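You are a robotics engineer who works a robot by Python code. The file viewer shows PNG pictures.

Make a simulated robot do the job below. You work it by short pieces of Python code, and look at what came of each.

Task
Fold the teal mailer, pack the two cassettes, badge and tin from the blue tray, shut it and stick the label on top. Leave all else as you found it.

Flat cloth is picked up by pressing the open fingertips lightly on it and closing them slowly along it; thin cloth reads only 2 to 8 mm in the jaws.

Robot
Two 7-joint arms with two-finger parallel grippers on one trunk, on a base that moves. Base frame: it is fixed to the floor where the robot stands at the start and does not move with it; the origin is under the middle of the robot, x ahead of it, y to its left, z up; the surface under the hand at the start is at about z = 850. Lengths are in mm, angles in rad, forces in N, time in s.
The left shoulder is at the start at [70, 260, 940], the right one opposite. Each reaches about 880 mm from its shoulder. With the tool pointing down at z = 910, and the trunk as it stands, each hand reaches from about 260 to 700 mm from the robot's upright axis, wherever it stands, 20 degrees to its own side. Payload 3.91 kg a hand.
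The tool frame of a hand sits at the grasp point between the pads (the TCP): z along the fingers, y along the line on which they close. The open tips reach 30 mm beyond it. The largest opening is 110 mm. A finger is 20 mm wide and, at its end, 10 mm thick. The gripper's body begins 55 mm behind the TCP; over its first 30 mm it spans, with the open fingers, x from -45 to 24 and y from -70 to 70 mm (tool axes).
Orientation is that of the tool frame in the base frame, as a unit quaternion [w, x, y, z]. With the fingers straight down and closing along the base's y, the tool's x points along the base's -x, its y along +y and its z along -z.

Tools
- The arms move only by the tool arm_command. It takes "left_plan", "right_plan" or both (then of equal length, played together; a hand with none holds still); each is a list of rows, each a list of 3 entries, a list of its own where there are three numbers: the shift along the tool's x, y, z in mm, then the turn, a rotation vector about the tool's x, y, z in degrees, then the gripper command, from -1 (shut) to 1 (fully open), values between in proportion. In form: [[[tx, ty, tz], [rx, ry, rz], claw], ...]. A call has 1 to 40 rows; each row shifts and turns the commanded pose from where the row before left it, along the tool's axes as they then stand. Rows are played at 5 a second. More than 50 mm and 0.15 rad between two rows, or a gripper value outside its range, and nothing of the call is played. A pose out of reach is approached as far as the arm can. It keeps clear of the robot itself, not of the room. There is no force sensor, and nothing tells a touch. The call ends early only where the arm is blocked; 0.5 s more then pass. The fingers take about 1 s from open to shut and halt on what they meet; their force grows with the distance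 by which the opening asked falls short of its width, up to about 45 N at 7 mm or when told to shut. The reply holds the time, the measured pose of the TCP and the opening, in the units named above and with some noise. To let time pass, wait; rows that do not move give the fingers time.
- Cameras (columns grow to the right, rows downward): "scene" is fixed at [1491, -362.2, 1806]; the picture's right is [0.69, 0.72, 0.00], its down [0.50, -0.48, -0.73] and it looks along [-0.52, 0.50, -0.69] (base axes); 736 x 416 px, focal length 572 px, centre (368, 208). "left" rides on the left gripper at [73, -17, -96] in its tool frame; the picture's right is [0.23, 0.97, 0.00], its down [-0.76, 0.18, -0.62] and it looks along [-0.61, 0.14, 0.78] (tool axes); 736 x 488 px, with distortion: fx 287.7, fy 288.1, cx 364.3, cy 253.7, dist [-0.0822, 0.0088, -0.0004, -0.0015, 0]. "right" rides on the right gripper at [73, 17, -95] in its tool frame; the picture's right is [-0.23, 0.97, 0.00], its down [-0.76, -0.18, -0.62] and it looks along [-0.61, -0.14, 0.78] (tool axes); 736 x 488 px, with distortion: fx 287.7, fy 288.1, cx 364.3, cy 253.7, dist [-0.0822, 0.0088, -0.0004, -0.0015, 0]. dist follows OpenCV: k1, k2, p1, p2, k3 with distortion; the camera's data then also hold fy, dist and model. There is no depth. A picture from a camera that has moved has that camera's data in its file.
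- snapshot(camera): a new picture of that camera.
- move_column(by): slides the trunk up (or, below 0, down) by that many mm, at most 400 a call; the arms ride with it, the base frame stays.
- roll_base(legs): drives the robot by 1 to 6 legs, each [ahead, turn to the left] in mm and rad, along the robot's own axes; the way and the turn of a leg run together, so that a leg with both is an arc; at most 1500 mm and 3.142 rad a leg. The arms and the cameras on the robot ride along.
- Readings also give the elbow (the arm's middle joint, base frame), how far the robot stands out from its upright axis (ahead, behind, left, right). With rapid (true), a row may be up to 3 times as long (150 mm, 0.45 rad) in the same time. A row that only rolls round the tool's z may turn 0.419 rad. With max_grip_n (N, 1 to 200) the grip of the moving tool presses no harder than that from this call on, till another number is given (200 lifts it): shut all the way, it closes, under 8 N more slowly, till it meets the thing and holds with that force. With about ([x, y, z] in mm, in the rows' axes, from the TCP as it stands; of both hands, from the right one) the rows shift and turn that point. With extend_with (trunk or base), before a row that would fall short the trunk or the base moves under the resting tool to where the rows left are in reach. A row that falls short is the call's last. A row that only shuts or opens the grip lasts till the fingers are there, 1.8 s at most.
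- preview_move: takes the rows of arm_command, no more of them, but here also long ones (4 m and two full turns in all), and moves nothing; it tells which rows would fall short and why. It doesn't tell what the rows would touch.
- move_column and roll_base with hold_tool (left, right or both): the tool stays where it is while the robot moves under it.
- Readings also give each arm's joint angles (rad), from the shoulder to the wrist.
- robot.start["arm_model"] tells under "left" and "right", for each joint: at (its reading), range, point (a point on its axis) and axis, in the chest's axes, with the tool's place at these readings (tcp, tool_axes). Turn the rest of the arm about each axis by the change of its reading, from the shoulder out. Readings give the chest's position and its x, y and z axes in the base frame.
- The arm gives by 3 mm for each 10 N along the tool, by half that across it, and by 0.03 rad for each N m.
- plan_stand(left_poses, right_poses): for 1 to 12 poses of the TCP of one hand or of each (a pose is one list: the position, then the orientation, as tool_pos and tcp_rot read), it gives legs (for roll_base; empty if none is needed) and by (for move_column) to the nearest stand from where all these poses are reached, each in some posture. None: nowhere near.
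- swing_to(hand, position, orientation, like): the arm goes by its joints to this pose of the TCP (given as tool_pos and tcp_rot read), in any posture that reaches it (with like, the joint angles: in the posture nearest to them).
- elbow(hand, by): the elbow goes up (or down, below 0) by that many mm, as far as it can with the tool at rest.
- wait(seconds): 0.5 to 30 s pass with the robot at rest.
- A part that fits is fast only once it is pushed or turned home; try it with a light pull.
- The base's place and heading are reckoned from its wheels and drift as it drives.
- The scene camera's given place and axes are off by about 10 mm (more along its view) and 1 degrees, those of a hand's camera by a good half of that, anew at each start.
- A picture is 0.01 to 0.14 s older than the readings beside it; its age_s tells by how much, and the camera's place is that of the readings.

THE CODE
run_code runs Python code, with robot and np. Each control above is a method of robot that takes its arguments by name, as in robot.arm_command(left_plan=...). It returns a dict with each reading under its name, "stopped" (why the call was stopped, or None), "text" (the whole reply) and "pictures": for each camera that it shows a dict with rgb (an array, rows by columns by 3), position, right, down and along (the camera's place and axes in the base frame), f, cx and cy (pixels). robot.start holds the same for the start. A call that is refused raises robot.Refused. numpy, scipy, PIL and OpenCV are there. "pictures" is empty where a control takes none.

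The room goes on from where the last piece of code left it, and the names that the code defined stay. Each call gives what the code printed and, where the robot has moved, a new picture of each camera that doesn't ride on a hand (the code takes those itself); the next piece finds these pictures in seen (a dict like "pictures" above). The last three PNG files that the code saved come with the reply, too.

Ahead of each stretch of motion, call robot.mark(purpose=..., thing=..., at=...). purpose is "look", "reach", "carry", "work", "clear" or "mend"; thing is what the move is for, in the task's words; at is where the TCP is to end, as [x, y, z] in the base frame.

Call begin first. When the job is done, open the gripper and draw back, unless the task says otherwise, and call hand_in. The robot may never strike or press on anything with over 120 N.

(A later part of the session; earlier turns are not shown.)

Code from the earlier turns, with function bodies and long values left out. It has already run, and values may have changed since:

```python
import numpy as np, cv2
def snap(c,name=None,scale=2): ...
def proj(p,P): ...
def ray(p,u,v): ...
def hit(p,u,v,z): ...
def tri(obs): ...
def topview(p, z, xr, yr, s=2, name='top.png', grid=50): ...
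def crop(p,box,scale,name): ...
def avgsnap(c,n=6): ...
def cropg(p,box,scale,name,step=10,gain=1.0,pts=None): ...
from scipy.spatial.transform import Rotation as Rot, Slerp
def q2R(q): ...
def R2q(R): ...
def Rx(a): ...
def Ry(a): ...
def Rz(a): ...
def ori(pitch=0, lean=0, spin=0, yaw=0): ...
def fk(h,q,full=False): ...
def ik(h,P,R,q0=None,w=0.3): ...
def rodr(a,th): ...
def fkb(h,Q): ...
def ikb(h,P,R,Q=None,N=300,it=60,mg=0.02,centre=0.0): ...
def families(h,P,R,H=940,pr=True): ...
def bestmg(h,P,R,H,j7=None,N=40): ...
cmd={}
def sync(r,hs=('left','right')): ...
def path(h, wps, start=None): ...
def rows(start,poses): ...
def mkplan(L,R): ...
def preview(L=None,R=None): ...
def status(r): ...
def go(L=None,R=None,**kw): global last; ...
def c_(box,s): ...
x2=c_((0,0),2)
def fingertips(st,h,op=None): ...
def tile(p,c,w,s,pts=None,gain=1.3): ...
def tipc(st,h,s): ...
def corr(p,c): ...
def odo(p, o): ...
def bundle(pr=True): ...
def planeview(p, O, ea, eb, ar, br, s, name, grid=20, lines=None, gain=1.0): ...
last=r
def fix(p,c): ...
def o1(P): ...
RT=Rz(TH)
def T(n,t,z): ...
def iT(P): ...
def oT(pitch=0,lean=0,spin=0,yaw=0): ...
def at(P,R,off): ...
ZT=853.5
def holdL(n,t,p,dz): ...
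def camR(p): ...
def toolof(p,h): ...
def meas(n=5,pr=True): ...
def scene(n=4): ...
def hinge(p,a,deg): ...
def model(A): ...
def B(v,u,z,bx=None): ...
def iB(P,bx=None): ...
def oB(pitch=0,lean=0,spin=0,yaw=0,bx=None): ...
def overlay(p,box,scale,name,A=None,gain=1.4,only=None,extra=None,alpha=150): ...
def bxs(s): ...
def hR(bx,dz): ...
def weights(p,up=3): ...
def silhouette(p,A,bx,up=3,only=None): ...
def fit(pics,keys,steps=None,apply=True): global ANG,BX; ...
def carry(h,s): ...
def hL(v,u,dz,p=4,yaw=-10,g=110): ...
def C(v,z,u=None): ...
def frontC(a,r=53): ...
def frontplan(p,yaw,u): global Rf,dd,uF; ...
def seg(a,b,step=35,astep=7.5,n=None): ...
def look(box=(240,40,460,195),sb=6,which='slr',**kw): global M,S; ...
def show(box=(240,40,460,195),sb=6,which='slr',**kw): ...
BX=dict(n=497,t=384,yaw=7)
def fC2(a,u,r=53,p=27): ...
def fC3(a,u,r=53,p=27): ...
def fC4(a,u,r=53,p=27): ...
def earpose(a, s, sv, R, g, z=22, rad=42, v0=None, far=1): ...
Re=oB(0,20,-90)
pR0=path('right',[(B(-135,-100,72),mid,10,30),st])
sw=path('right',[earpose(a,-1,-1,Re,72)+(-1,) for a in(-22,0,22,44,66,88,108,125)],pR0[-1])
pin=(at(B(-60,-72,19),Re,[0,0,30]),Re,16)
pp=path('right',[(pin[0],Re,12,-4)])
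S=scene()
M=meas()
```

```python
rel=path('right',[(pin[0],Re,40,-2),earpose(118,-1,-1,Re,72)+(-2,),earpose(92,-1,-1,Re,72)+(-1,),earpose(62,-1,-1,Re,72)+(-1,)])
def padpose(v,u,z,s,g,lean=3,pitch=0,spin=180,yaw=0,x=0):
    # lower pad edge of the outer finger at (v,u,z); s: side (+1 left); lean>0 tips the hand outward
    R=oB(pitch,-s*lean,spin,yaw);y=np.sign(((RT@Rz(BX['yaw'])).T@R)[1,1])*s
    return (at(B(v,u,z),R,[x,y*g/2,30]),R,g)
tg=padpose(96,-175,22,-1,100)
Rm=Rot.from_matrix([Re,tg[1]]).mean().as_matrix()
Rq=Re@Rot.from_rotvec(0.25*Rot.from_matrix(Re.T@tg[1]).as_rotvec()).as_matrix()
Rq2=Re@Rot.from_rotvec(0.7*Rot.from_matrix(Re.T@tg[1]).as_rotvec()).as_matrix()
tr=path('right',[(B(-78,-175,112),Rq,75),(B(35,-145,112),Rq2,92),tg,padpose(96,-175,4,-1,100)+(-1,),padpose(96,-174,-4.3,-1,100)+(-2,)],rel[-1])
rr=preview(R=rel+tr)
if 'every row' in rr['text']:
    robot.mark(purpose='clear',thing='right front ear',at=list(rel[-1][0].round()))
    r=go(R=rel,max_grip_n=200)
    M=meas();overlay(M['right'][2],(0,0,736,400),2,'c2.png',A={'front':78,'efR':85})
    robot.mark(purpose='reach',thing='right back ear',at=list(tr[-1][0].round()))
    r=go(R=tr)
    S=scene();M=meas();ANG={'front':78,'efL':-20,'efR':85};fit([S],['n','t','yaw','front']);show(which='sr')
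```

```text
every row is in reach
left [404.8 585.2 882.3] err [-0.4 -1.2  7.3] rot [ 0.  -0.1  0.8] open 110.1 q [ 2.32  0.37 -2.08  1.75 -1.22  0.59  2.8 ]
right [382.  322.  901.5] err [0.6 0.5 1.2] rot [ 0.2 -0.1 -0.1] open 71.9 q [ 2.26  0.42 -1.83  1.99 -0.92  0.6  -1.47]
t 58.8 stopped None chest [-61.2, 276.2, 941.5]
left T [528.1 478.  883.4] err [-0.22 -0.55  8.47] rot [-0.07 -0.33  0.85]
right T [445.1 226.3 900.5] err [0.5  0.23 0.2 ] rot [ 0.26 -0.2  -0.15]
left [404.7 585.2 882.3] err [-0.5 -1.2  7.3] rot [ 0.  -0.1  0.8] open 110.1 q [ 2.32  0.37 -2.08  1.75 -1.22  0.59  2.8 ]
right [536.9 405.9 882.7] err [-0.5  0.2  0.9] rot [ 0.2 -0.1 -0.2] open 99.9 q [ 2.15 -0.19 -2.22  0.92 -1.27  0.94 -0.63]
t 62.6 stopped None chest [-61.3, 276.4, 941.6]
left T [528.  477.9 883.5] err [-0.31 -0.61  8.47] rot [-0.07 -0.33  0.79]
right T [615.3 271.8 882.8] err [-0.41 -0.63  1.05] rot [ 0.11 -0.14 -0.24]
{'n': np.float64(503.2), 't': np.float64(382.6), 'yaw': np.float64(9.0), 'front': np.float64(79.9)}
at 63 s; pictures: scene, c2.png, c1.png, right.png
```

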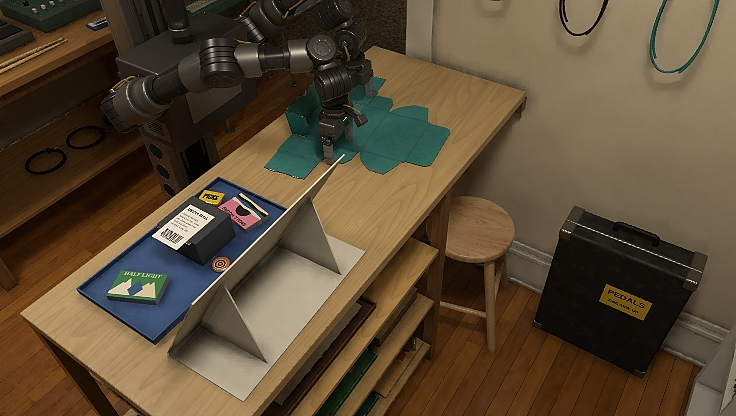

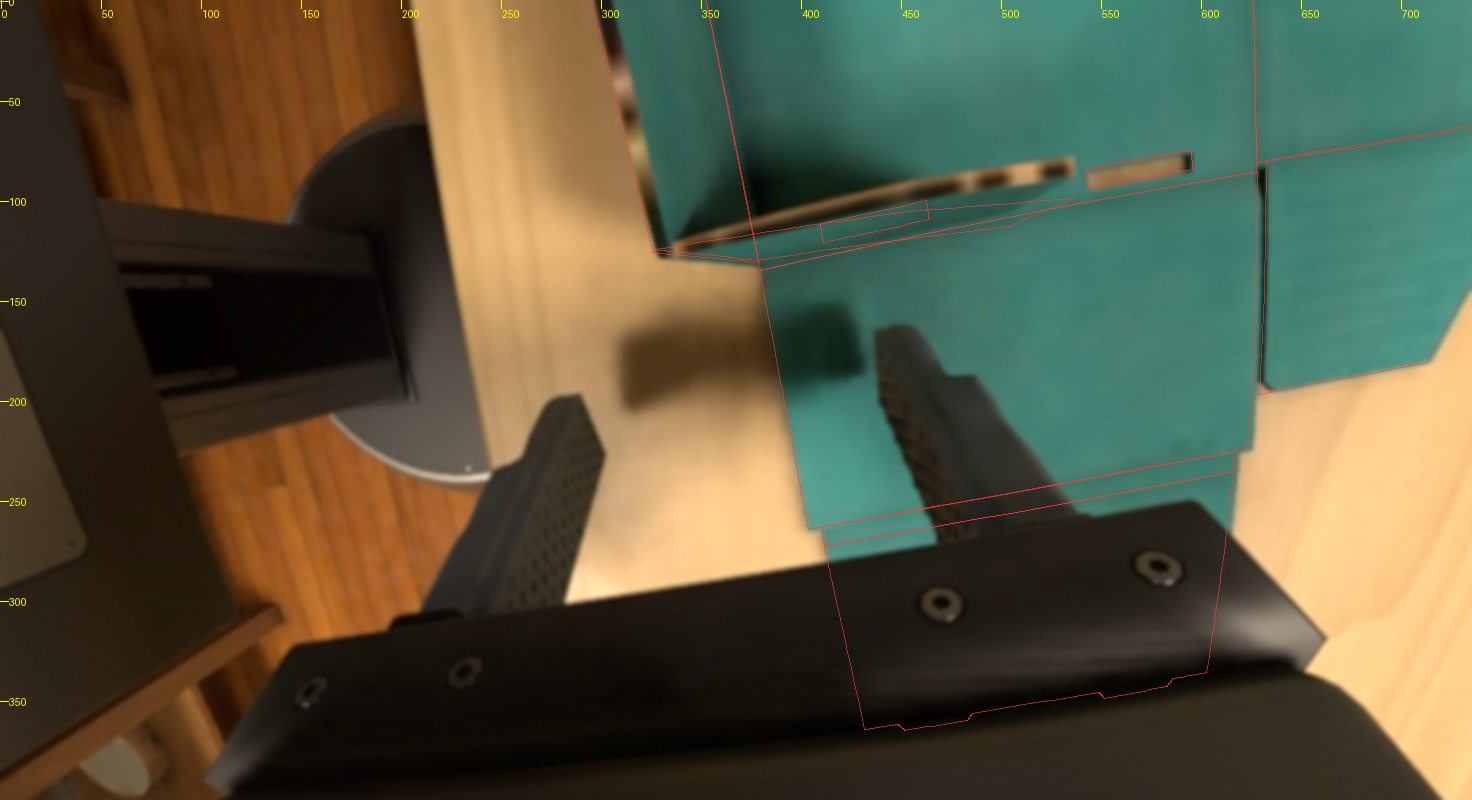

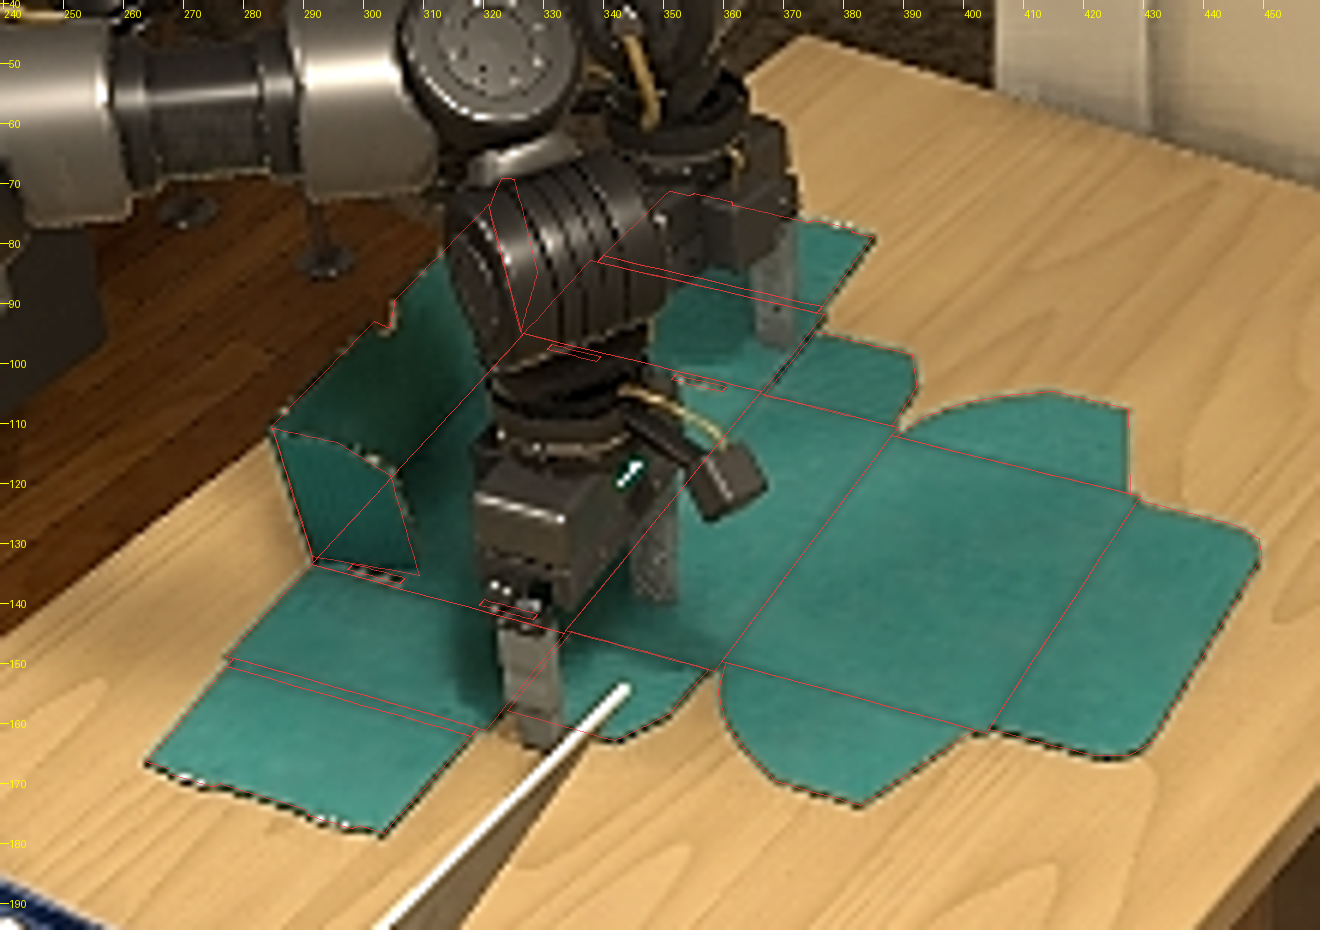

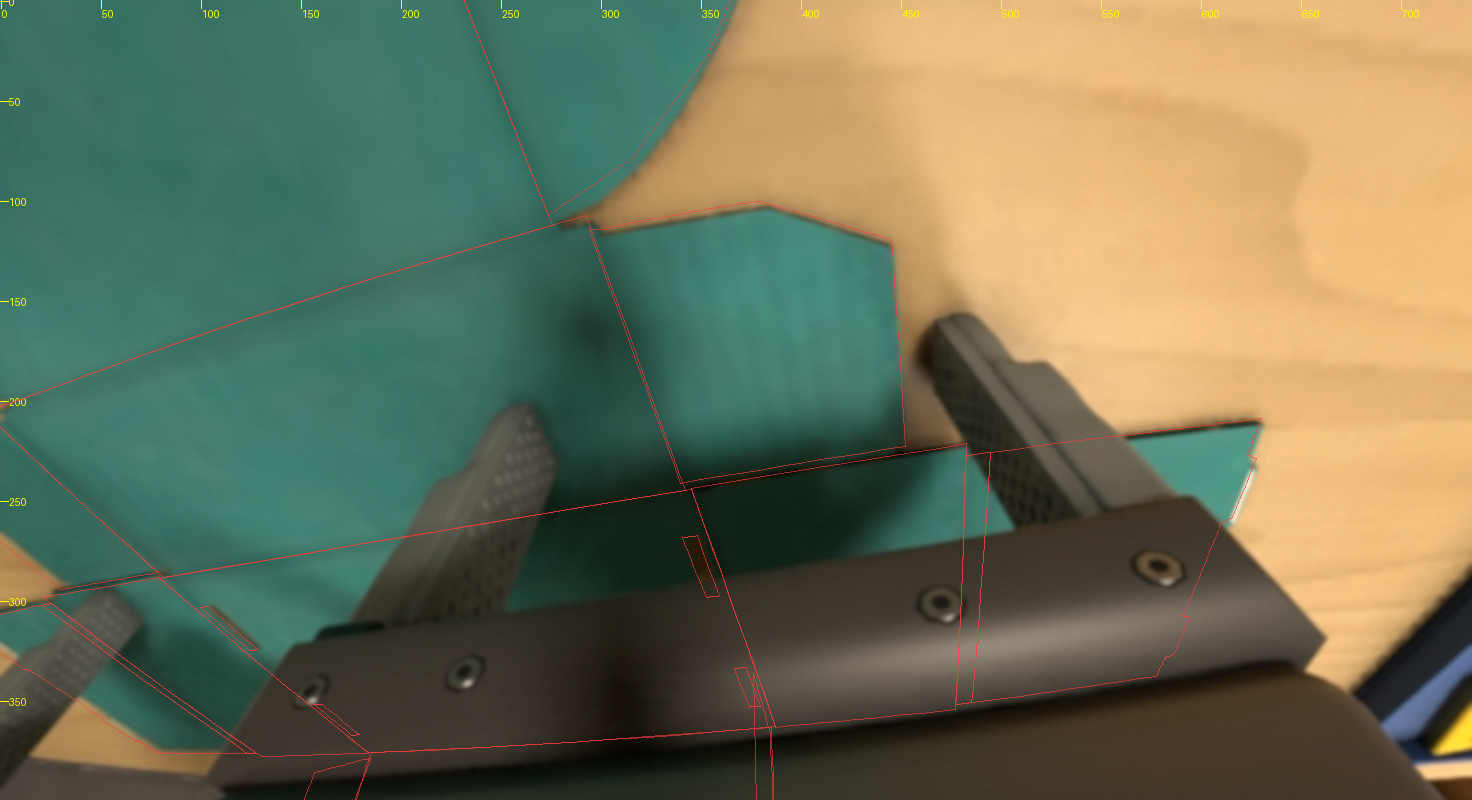

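```python
ANG['efR']=91
print(iB(M['right'][0]+M['right'][1]@[0,50,30]).round(1), iB(hit(M['right'][2],*x2(448,300-0),ZT)).round(1),iB(hit(M['right'][2],*x2(447,140),ZT)).round(1),iB(hit(M['right'][2],*x2(466,165),ZT-3)).round(1))
def earlift(a,s,I=3,g=100,lean=3,v=96,H=104.5,L=62.5):
    t=np.radians(a);u=H+L*np.cos(t)+1.5*np.sin(t)-I;z=-1.5+L*np.sin(t)-1.5*np.cos(t)-np.interp(a,[0,6,45],[1.3,1.0,3])
    return padpose(v,s*u,z,s,g,lean)
lift=path('right',[earlift(0,-1,0)+(-1,),earlift(0,-1,3)+(-1,)]+[earlift(a,-1,3)+(-1,) for a in(0,4,10,18,27)])
robot.mark(purpose='work',thing='right back ear',at=list(lift[-1][0].round()))
r=go(R=lift)
S=scene();M=meas();ANG['ebR']=27;show(which='sr')
```

```text
[  93.  -175.2   -3.3] [132.8 -65.9   0. ] [162.8 -82.6   0. ] [157.5 -82.8  -3. ]
left [404.7 585.3 882.3] err [-0.5 -1.1  7.3] rot [ 0.  -0.1  0.9] open 110.1 q [ 2.32  0.37 -2.08  1.75 -1.22  0.59  2.8 ]
right [532.  418.9 910.1] err [-0.9 -3.2  0.6] rot [-0.4 -0.4 -0.4] open 100.8 q [ 2.22 -0.28 -2.38  0.85 -1.18  1.12 -0.6 ]
t 64.3 stopped None chest [-59.9, 276.3, 940.7]
left T [528.  478.  883.4] err [-0.27 -0.55  8.46] rot [-0.04 -0.32  0.9 ]
right T [615.7 286.7 909.7] err [ 0.6  -2.75  0.15] rot [-0.48 -0.4  -0.37]
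at 64 s; pictures: scene, c1.png, right.png
```

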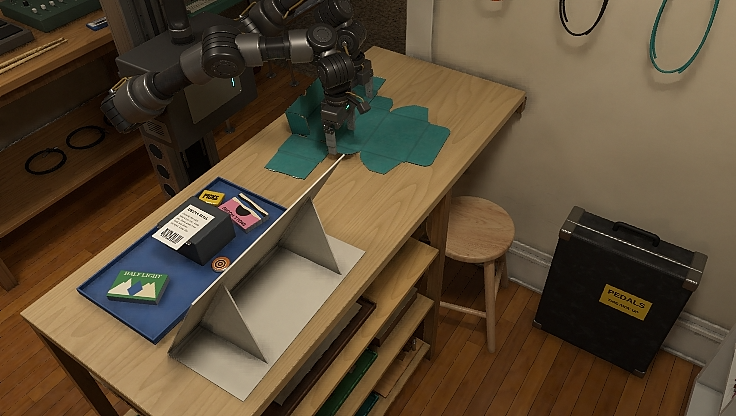

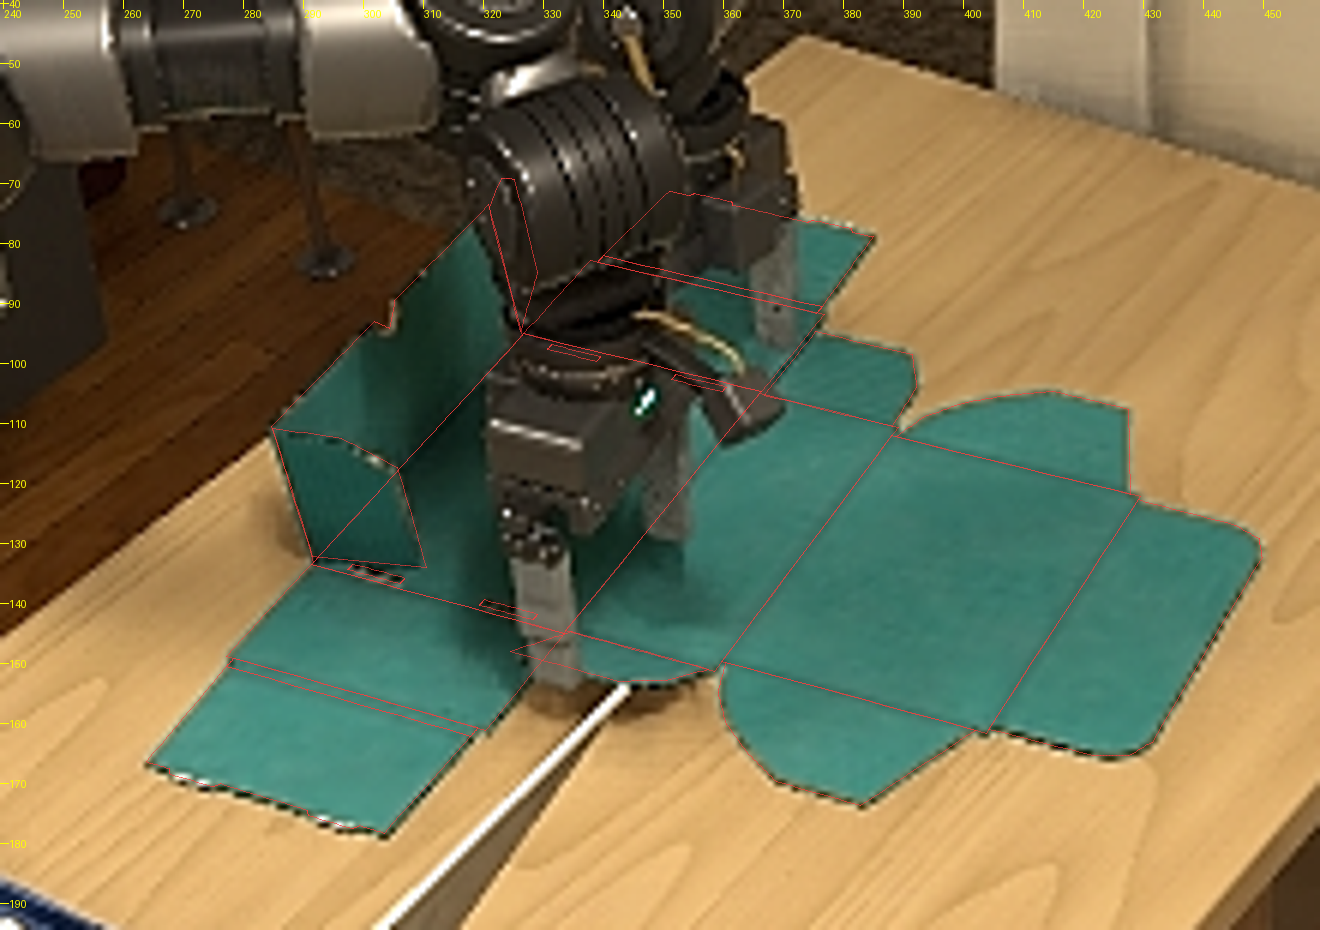

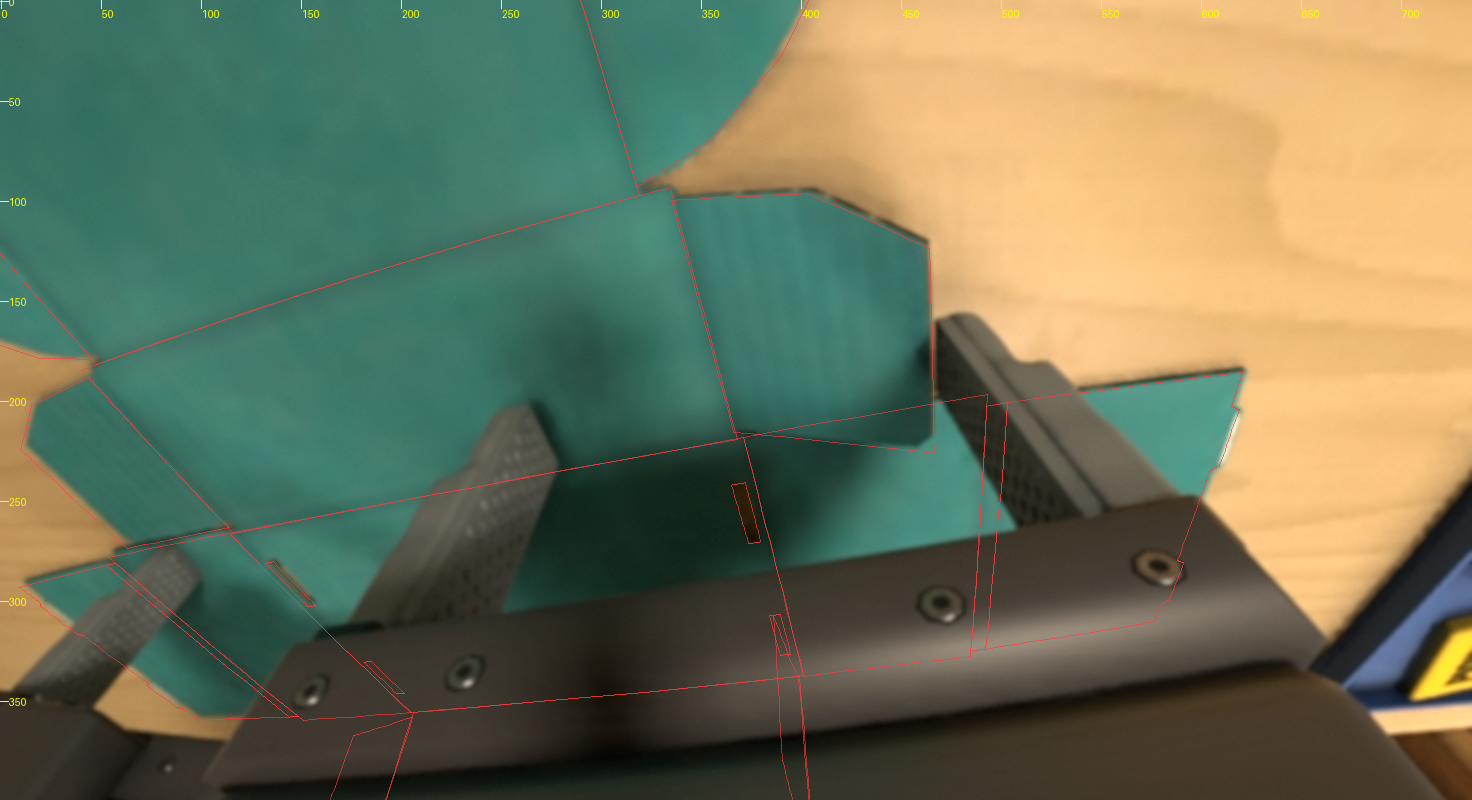

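```python
def earover(a,s,g,lean,rad=45,v=96,H=104.5):
    t=np.radians(a);u=H+rad*np.cos(t)+1.5*np.sin(t);z=-1.5+rad*np.sin(t)-1.5*np.cos(t)
    z+=max(0,10*np.sin(np.radians(a+lean-180)))
    return padpose(v,s*u,z,s,g,lean)
def overseq(s):
    return [earlift(37,s,2.5,90)+(-1,),earlift(47,s,2.5,78)+(-1,),padpose(96,s*136,43,s,64,4)+(-1,),padpose(96,s*121,43,s,50,5)+(-1,)]+[earover(a,s,g,l)+(-1,) for a,g,l in((90,40,6),(110,34,7),(130,32,8),(148,32,8),(162,32,8),(171,32,8),(176,32,8))]
ov=path('right',overseq(-1))
rr=preview(R=ov)
if 'every row' in rr['text']:
    robot.mark(purpose='work',thing='right back ear',at=list(ov[-1][0].round()))
    r=go(R=ov)
    S=scene();M=meas();ANG['ebR']=175;show(which='sr')
```

```text
every row is in reach
left [404.2 585.3 882.3] err [-1.  -1.1  7.3] rot [ 0.  -0.2  0.6] open 109.6 q [ 2.32  0.37 -2.08  1.75 -1.22  0.59  2.79]
right [508.7 479.7 891.4] err [-1.   0.7  2.1] rot [-0.2 -0.2 -0.2] open 31.7 q [ 2.15 -0.34 -2.28  0.76 -1.15  1.1  -0.51]
t 66.9 stopped None chest [-60.2, 276.5, 940.5]
left T [527.6 479.2 883.5] err [-0.67  0.66  8.52] rot [ 0.06 -0.28  0.61]
right T [604.2 349.1 891.3] err [-1.34 -1.04  1.99] rot [-0.19 -0.09 -0.13]
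at 67 s; pictures: scene, c1.png, right.png
```

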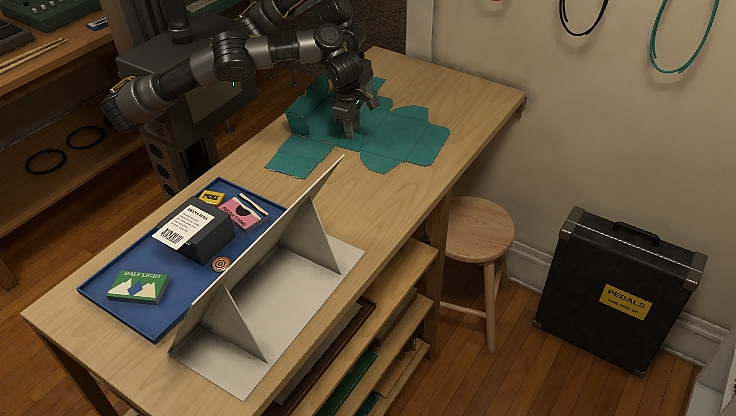

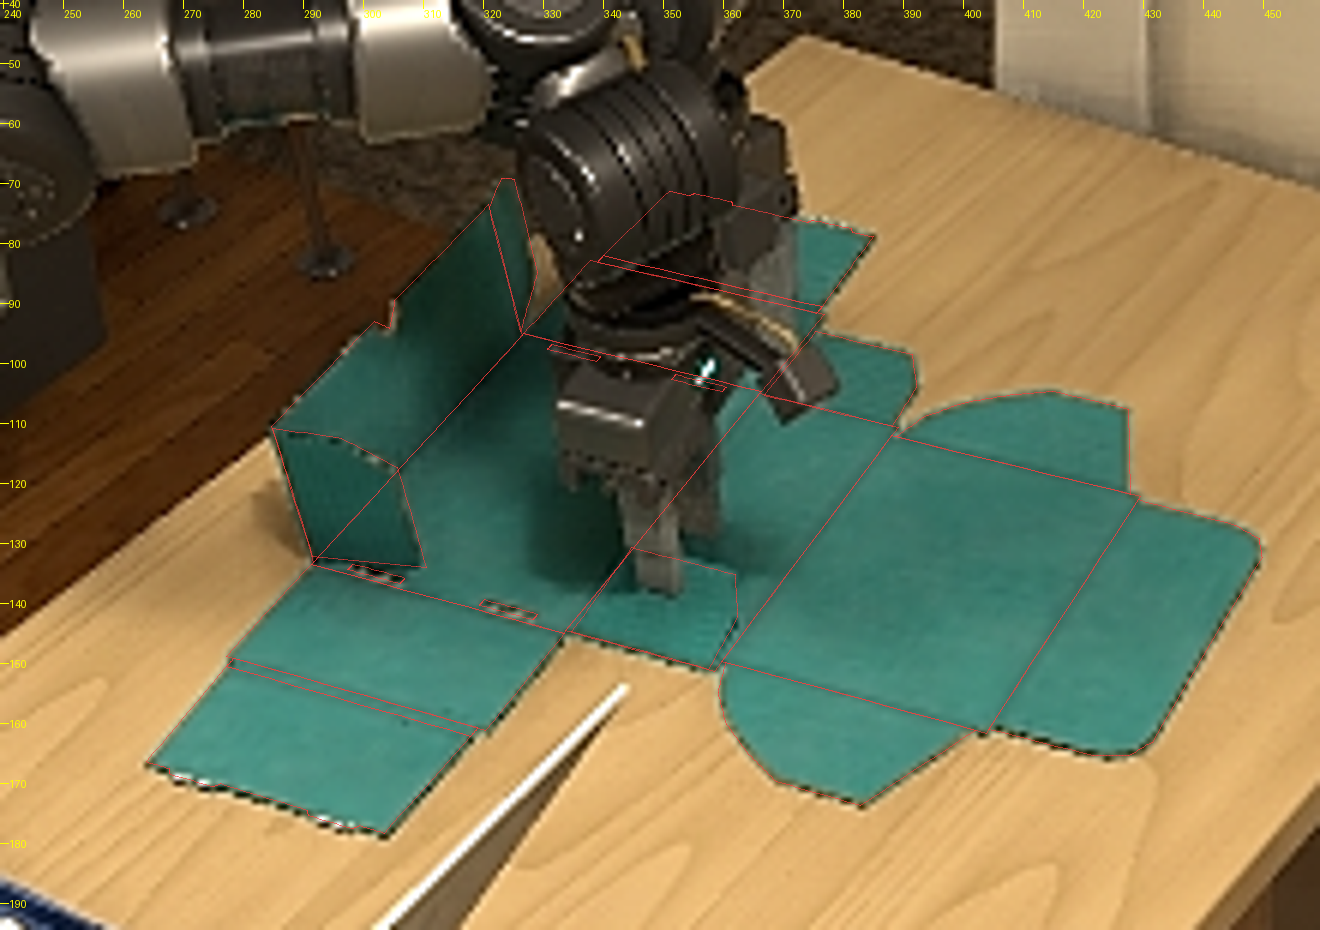

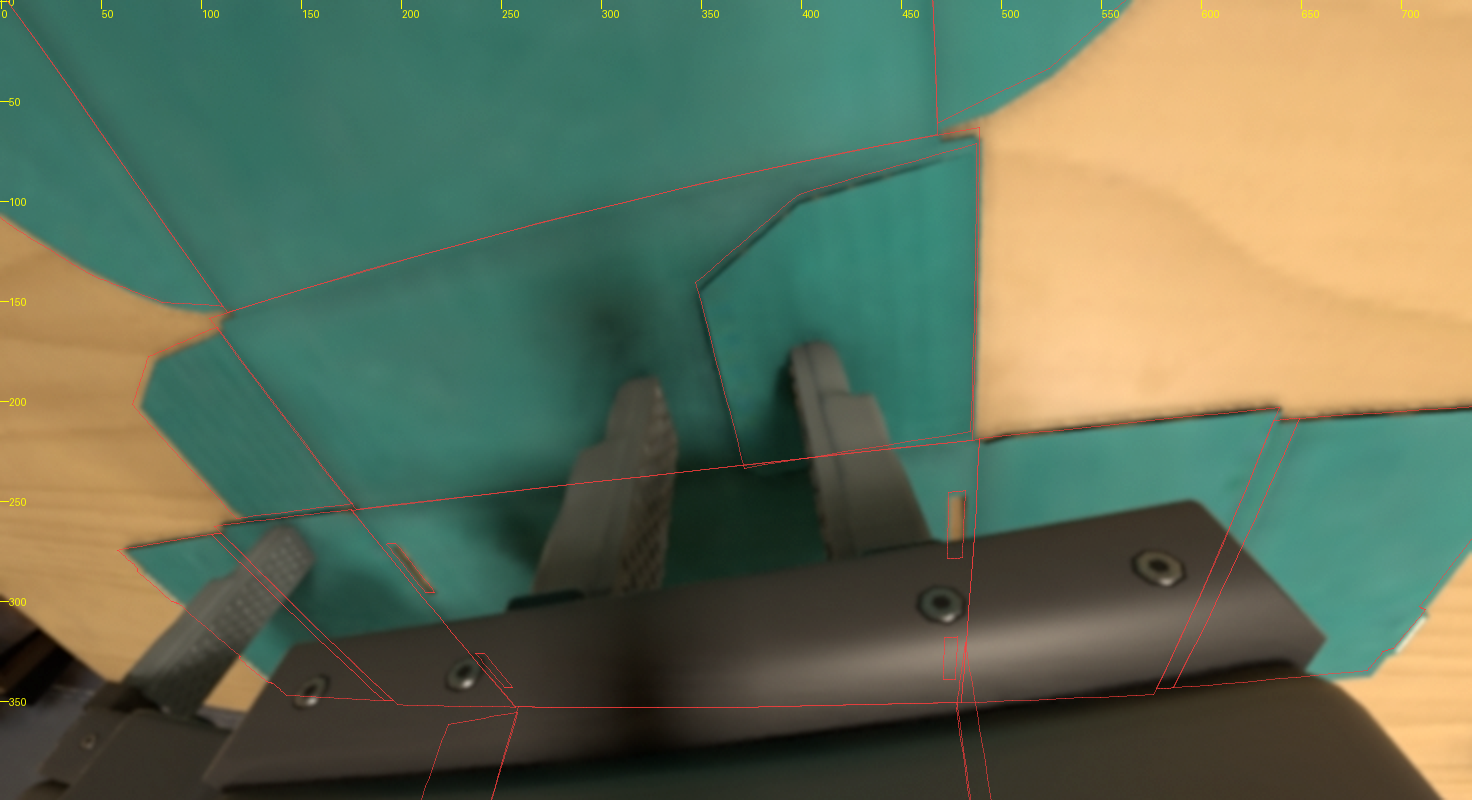

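```python
def holdpose(v,u,dz,p,spin,g=110,yaw=0):
    R=oB(p,0,spin,yaw);x=10 if abs(spin)<90 else -10
    return (at(B(v-10,u,dz),R,[x,0,30]),R,g)
def spinpath(h,P0,P1,ang0,ang1,g0,g1,n,arc=0):
    out=[]
    for k in range(1,n+1):
        s=k/n;a=[x+(y-x)*s for x,y in zip(ang0,ang1)]
        out.append((P0+(P1-P0)*s+[0,0,arc*np.sin(np.pi*s)],oB(*a),g0+(g1-g0)*s))
    return out
rel=path('right',[earover(a,-1,g,l)+(-1,) for a,g,l in((155,32,8),(130,32,8),(105,34,8))]+[padpose(96,-118,58,-1,36,8)+(-1,),padpose(96,-120,82,-1,36,8)+(-1,)])
for p in (0,4,7):
    hp=holdpose(13,-104.5,84,p,0)
    sp=spinpath('right',rel[-1][0],hp[0],(0,8,180,0),(p,0,0,0),36,110,22,6)
    dn=path('right',[holdpose(13,-104.5,12,p,0)+(30,),holdpose(13,-104.5,-10,p,0)+(-3,)],sp[-1])
    print(p,end=' ');preview(R=rel+sp+dn)
    print(bestmg('right',np.array(last['chest axes'])@(dn[-1][0]-last['chest position'])+[0,0,940],np.array(last['chest axes'])@dn[-1][1],940,2.5))
```

```text
0 every row is in reach
(np.float64(0.15996228498639464), array([ 2.19256923, -0.04716069, -1.936088  ,  1.38808125, -1.30454156,  0.68265041,  2.84200772]))
4 every row is in reach
(np.float64(0.11051154025973631), array([ 2.1620616 , -0.00703657, -1.83735779,  1.45642008, -1.35556846,  0.55191125,  2.88644082]))
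7 every row is in reach
(np.float64(0.07740054179249434), array([ 2.14205692,  0.01730118, -1.77711973,  1.50950703, -1.38402008,  0.46446556,  2.92456946]))
at 67 s; pictures: scene
```

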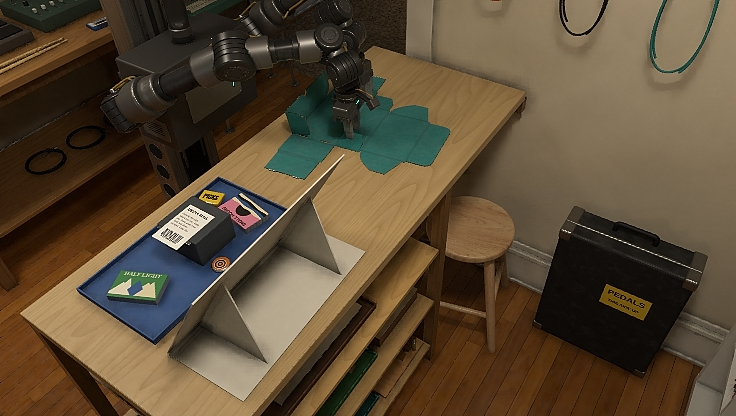

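```python
PH=3
hp=holdpose(13,-104.5,84,PH,0)
sp=spinpath('right',rel[-1][0],hp[0],(0,8,180,0),(PH,0,0,0),36,110,22,6)
dn=path('right',[holdpose(13,-104.5,12,PH,0)+(30,),holdpose(13,-104.5,-10,PH,0)+(-3,)],sp[-1])
RL=oB(0,-20,-90)
stL=earpose(-44,1,-1,RL,72)
Rm=Rot.from_matrix([cmd['left'][1],RL]).mean().as_matrix()
pL=path('left',[(cmd['left'][0]+[0,0,40],None,None,-2),(B(10,110,116),None,95,-3),(B(-95,150,122),Rm,80,-7),(B(-150,165,100),RL,72,-6),stL+(-3,)])
pL=[cmd['left']]*(len(sp)+len(dn)-len(pL))+pL
swL=path('left',[earpose(a,1,-1,RL,72)+(-1,) for a in(-22,0,22,44,66,88,108,125)],pL[-1])
pinL=(at(B(-64,72,19),RL,[0,0,30]),RL,60)
swL+=path('left',[pinL+(-2,)],swL[-1])
rr=preview(L=pL+swL,R=None) 
robot.mark(purpose='clear',thing='right back ear',at=list(rel[-1][0].round()))
r=go(R=rel)
robot.mark(purpose='reach',thing='floor of the mailer and left front ear',at=list(dn[-1][0].round()))
rr=preview(L=pL,R=sp+dn)
if 'every row' in rr['text']:
    r=go(L=pL,R=sp+dn)
    S=scene();M=meas();ANG['ebR']=90;fit([S],['n','t','yaw']);show()
```

```text
every row is in reach
left [404.3 585.3 882.3] err [-0.9 -1.1  7.3] rot [ 0.  -0.1  0.6] open 109.6 q [ 2.32  0.37 -2.08  1.75 -1.22  0.59  2.79]
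right [529.6 425.2 967.2] err [-2.1  0.2 -0.5] rot [-0.2 -0.2 -0.2] open 36.9 q [ 2.3  -0.28 -2.47  0.8  -1.03  1.33 -0.53]
t 68.9 stopped None chest [-60.5, 277.4, 940.8]
every row is in reach
left [210.6 574.5 901.1] err [1.6 1.3 0.8] rot [ 0.2 -0.1 -0. ] open 72.4 q [ 2.54  0.92 -1.9   2.49 -0.97  0.62  1.94]
right [452.  394.4 882.3] err [-0.7 -0.4  8.3] rot [0.2 0.  0.1] open 109.7 q [ 2.26 -0.03 -1.98  1.47 -1.2   0.68  2.93]
t 75.9 stopped None chest [-60.8, 277.3, 939.6]
left T [335.3 512.1 900.7] err [1.11 1.63 0.4 ] rot [ 0.13 -0.13  0.03]
right T [529.1 282.3 883.5] err [-1.7   1.09  9.5 ] rot [ 0.09 -0.1   0.07]
{'n': np.float64(504.2), 't': np.float64(382.9), 'yaw': np.float64(8.8)}
at 76 s; pictures: scene, c1.png, left.png, right.png
```

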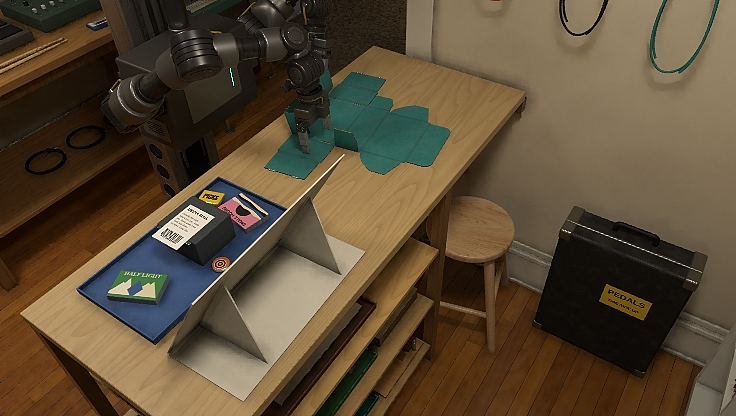

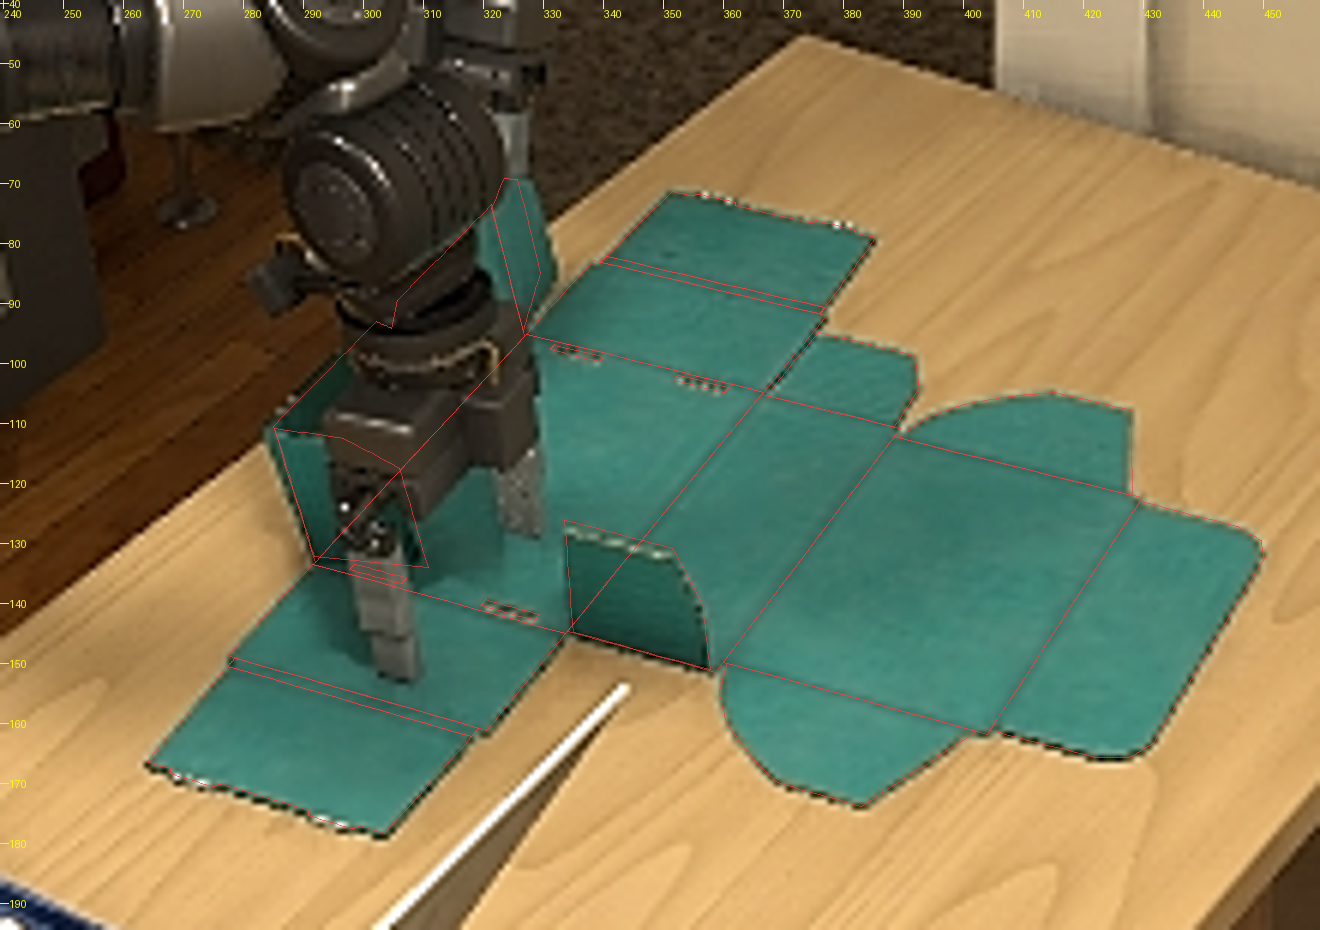

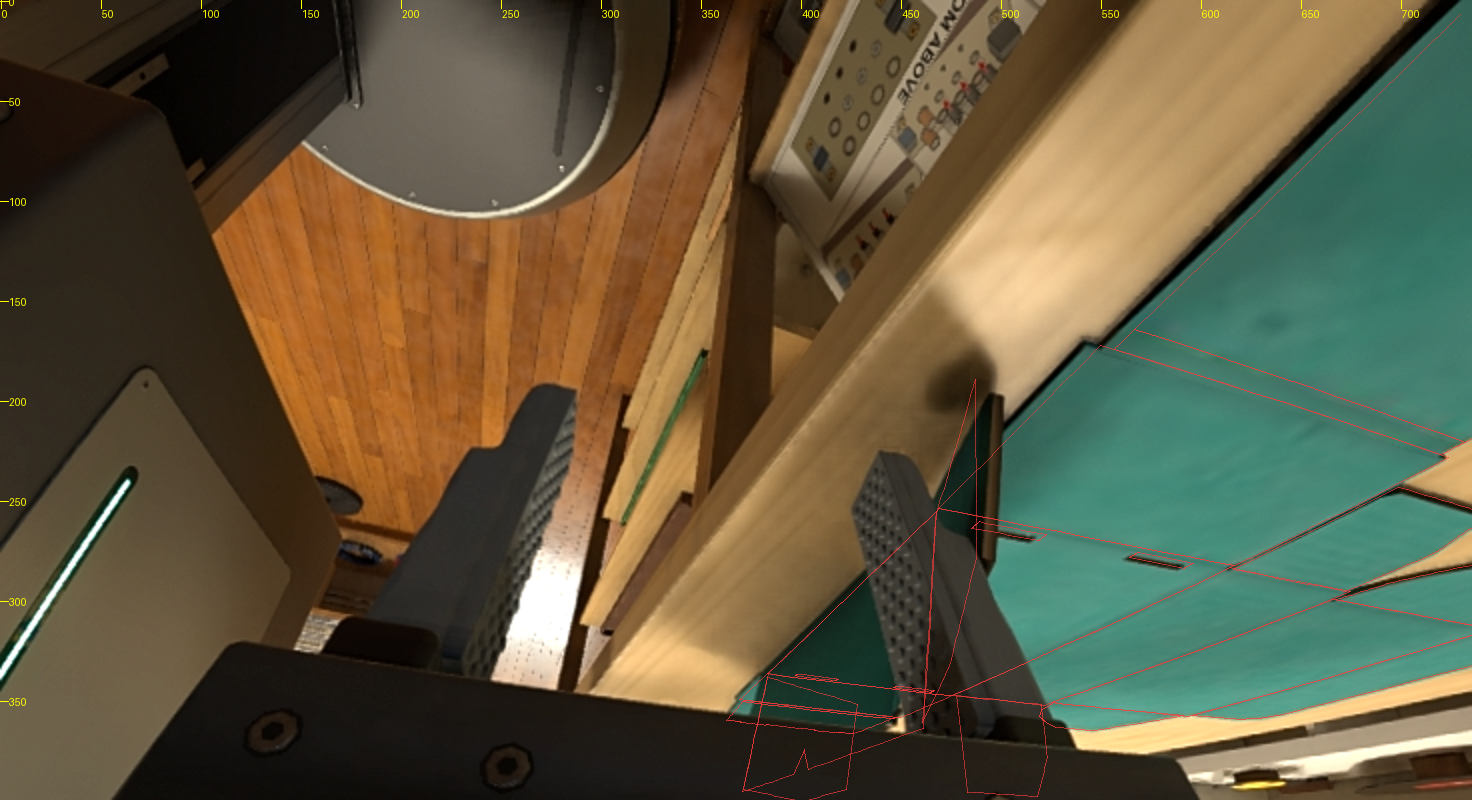

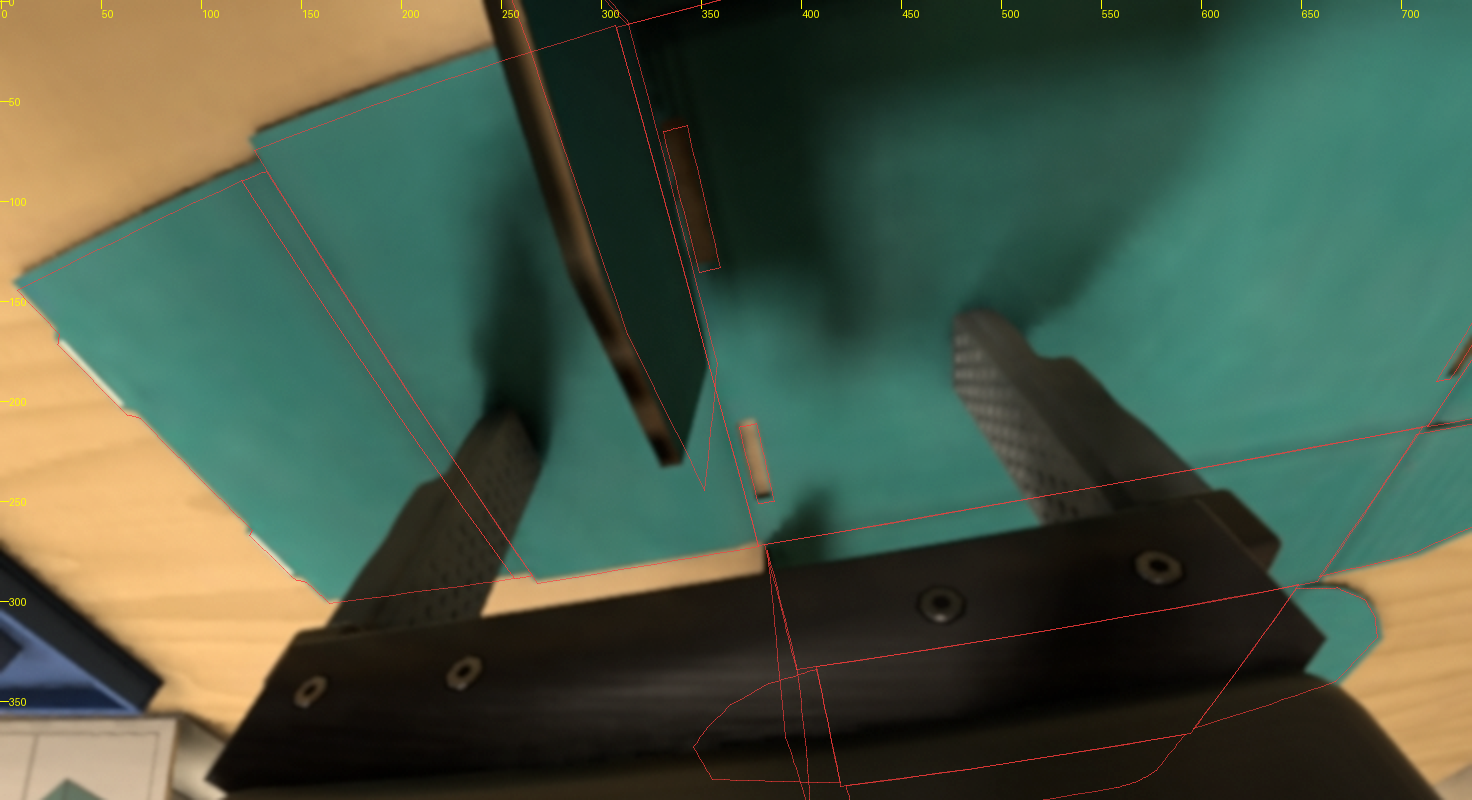

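```python
swL=path('left',[earpose(a,1,-1,RL,72)+(-1,) for a in(-22,0,22,44,66,88,108,125)])
pinL=(at(B(-63,72,19),RL,[0,0,30]),RL,56)
swL+=path('left',[pinL+(-2,)],swL[-1])
robot.mark(purpose='work',thing='left front ear',at=list(pinL[0].round()))
r=go(L=swL)
if not r['stopped']:
    r=go(L=[(pinL[0],RL,0)],max_grip_n=8)
S=scene();M=meas();ANG.update(front=90,efL=174,efR=89,ebR=87);show(which='sl')
```

```text
left [315.5 540.4 901.7] err [ 1.2 -0.1  1. ] rot [ 0.3 -0.3  0.3] open 56.2 q [ 2.38  0.67 -1.93  2.17 -0.95  0.56  1.82]
right [452.  394.4 882.3] err [-0.7 -0.4  8.3] rot [0.2 0.  0.1] open 109.7 q [ 2.26 -0.03 -1.98  1.47 -1.2   0.68  2.93]
t 79.2 stopped None chest [-60.7, 277.3, 939.2]
left [313.6 539.3 901.7] err [-0.7 -1.2  1. ] rot [ 0.  -0.1  0.1] open 8.1 q [ 2.38  0.67 -1.92  2.17 -0.95  0.56  1.83]
right [452.1 394.4 882.3] err [-0.6 -0.4  8.3] rot [ 0.  -0.3 -0. ] open 109.7 q [ 2.26 -0.03 -1.98  1.47 -1.2   0.67  2.93]
t 83.0 stopped None chest [-61.0, 277.2, 939.2]
left T [428.5 453.8 900.7] err [-0.78 -0.7   0.06] rot [ 0.01 -0.09  0.25]
right T [529.1 282.2 883.5] err [-1.68  1.03  9.51] rot [ 0.11 -0.18 -0.01]
at 83 s; pictures: scene, c1.png, left.png
```

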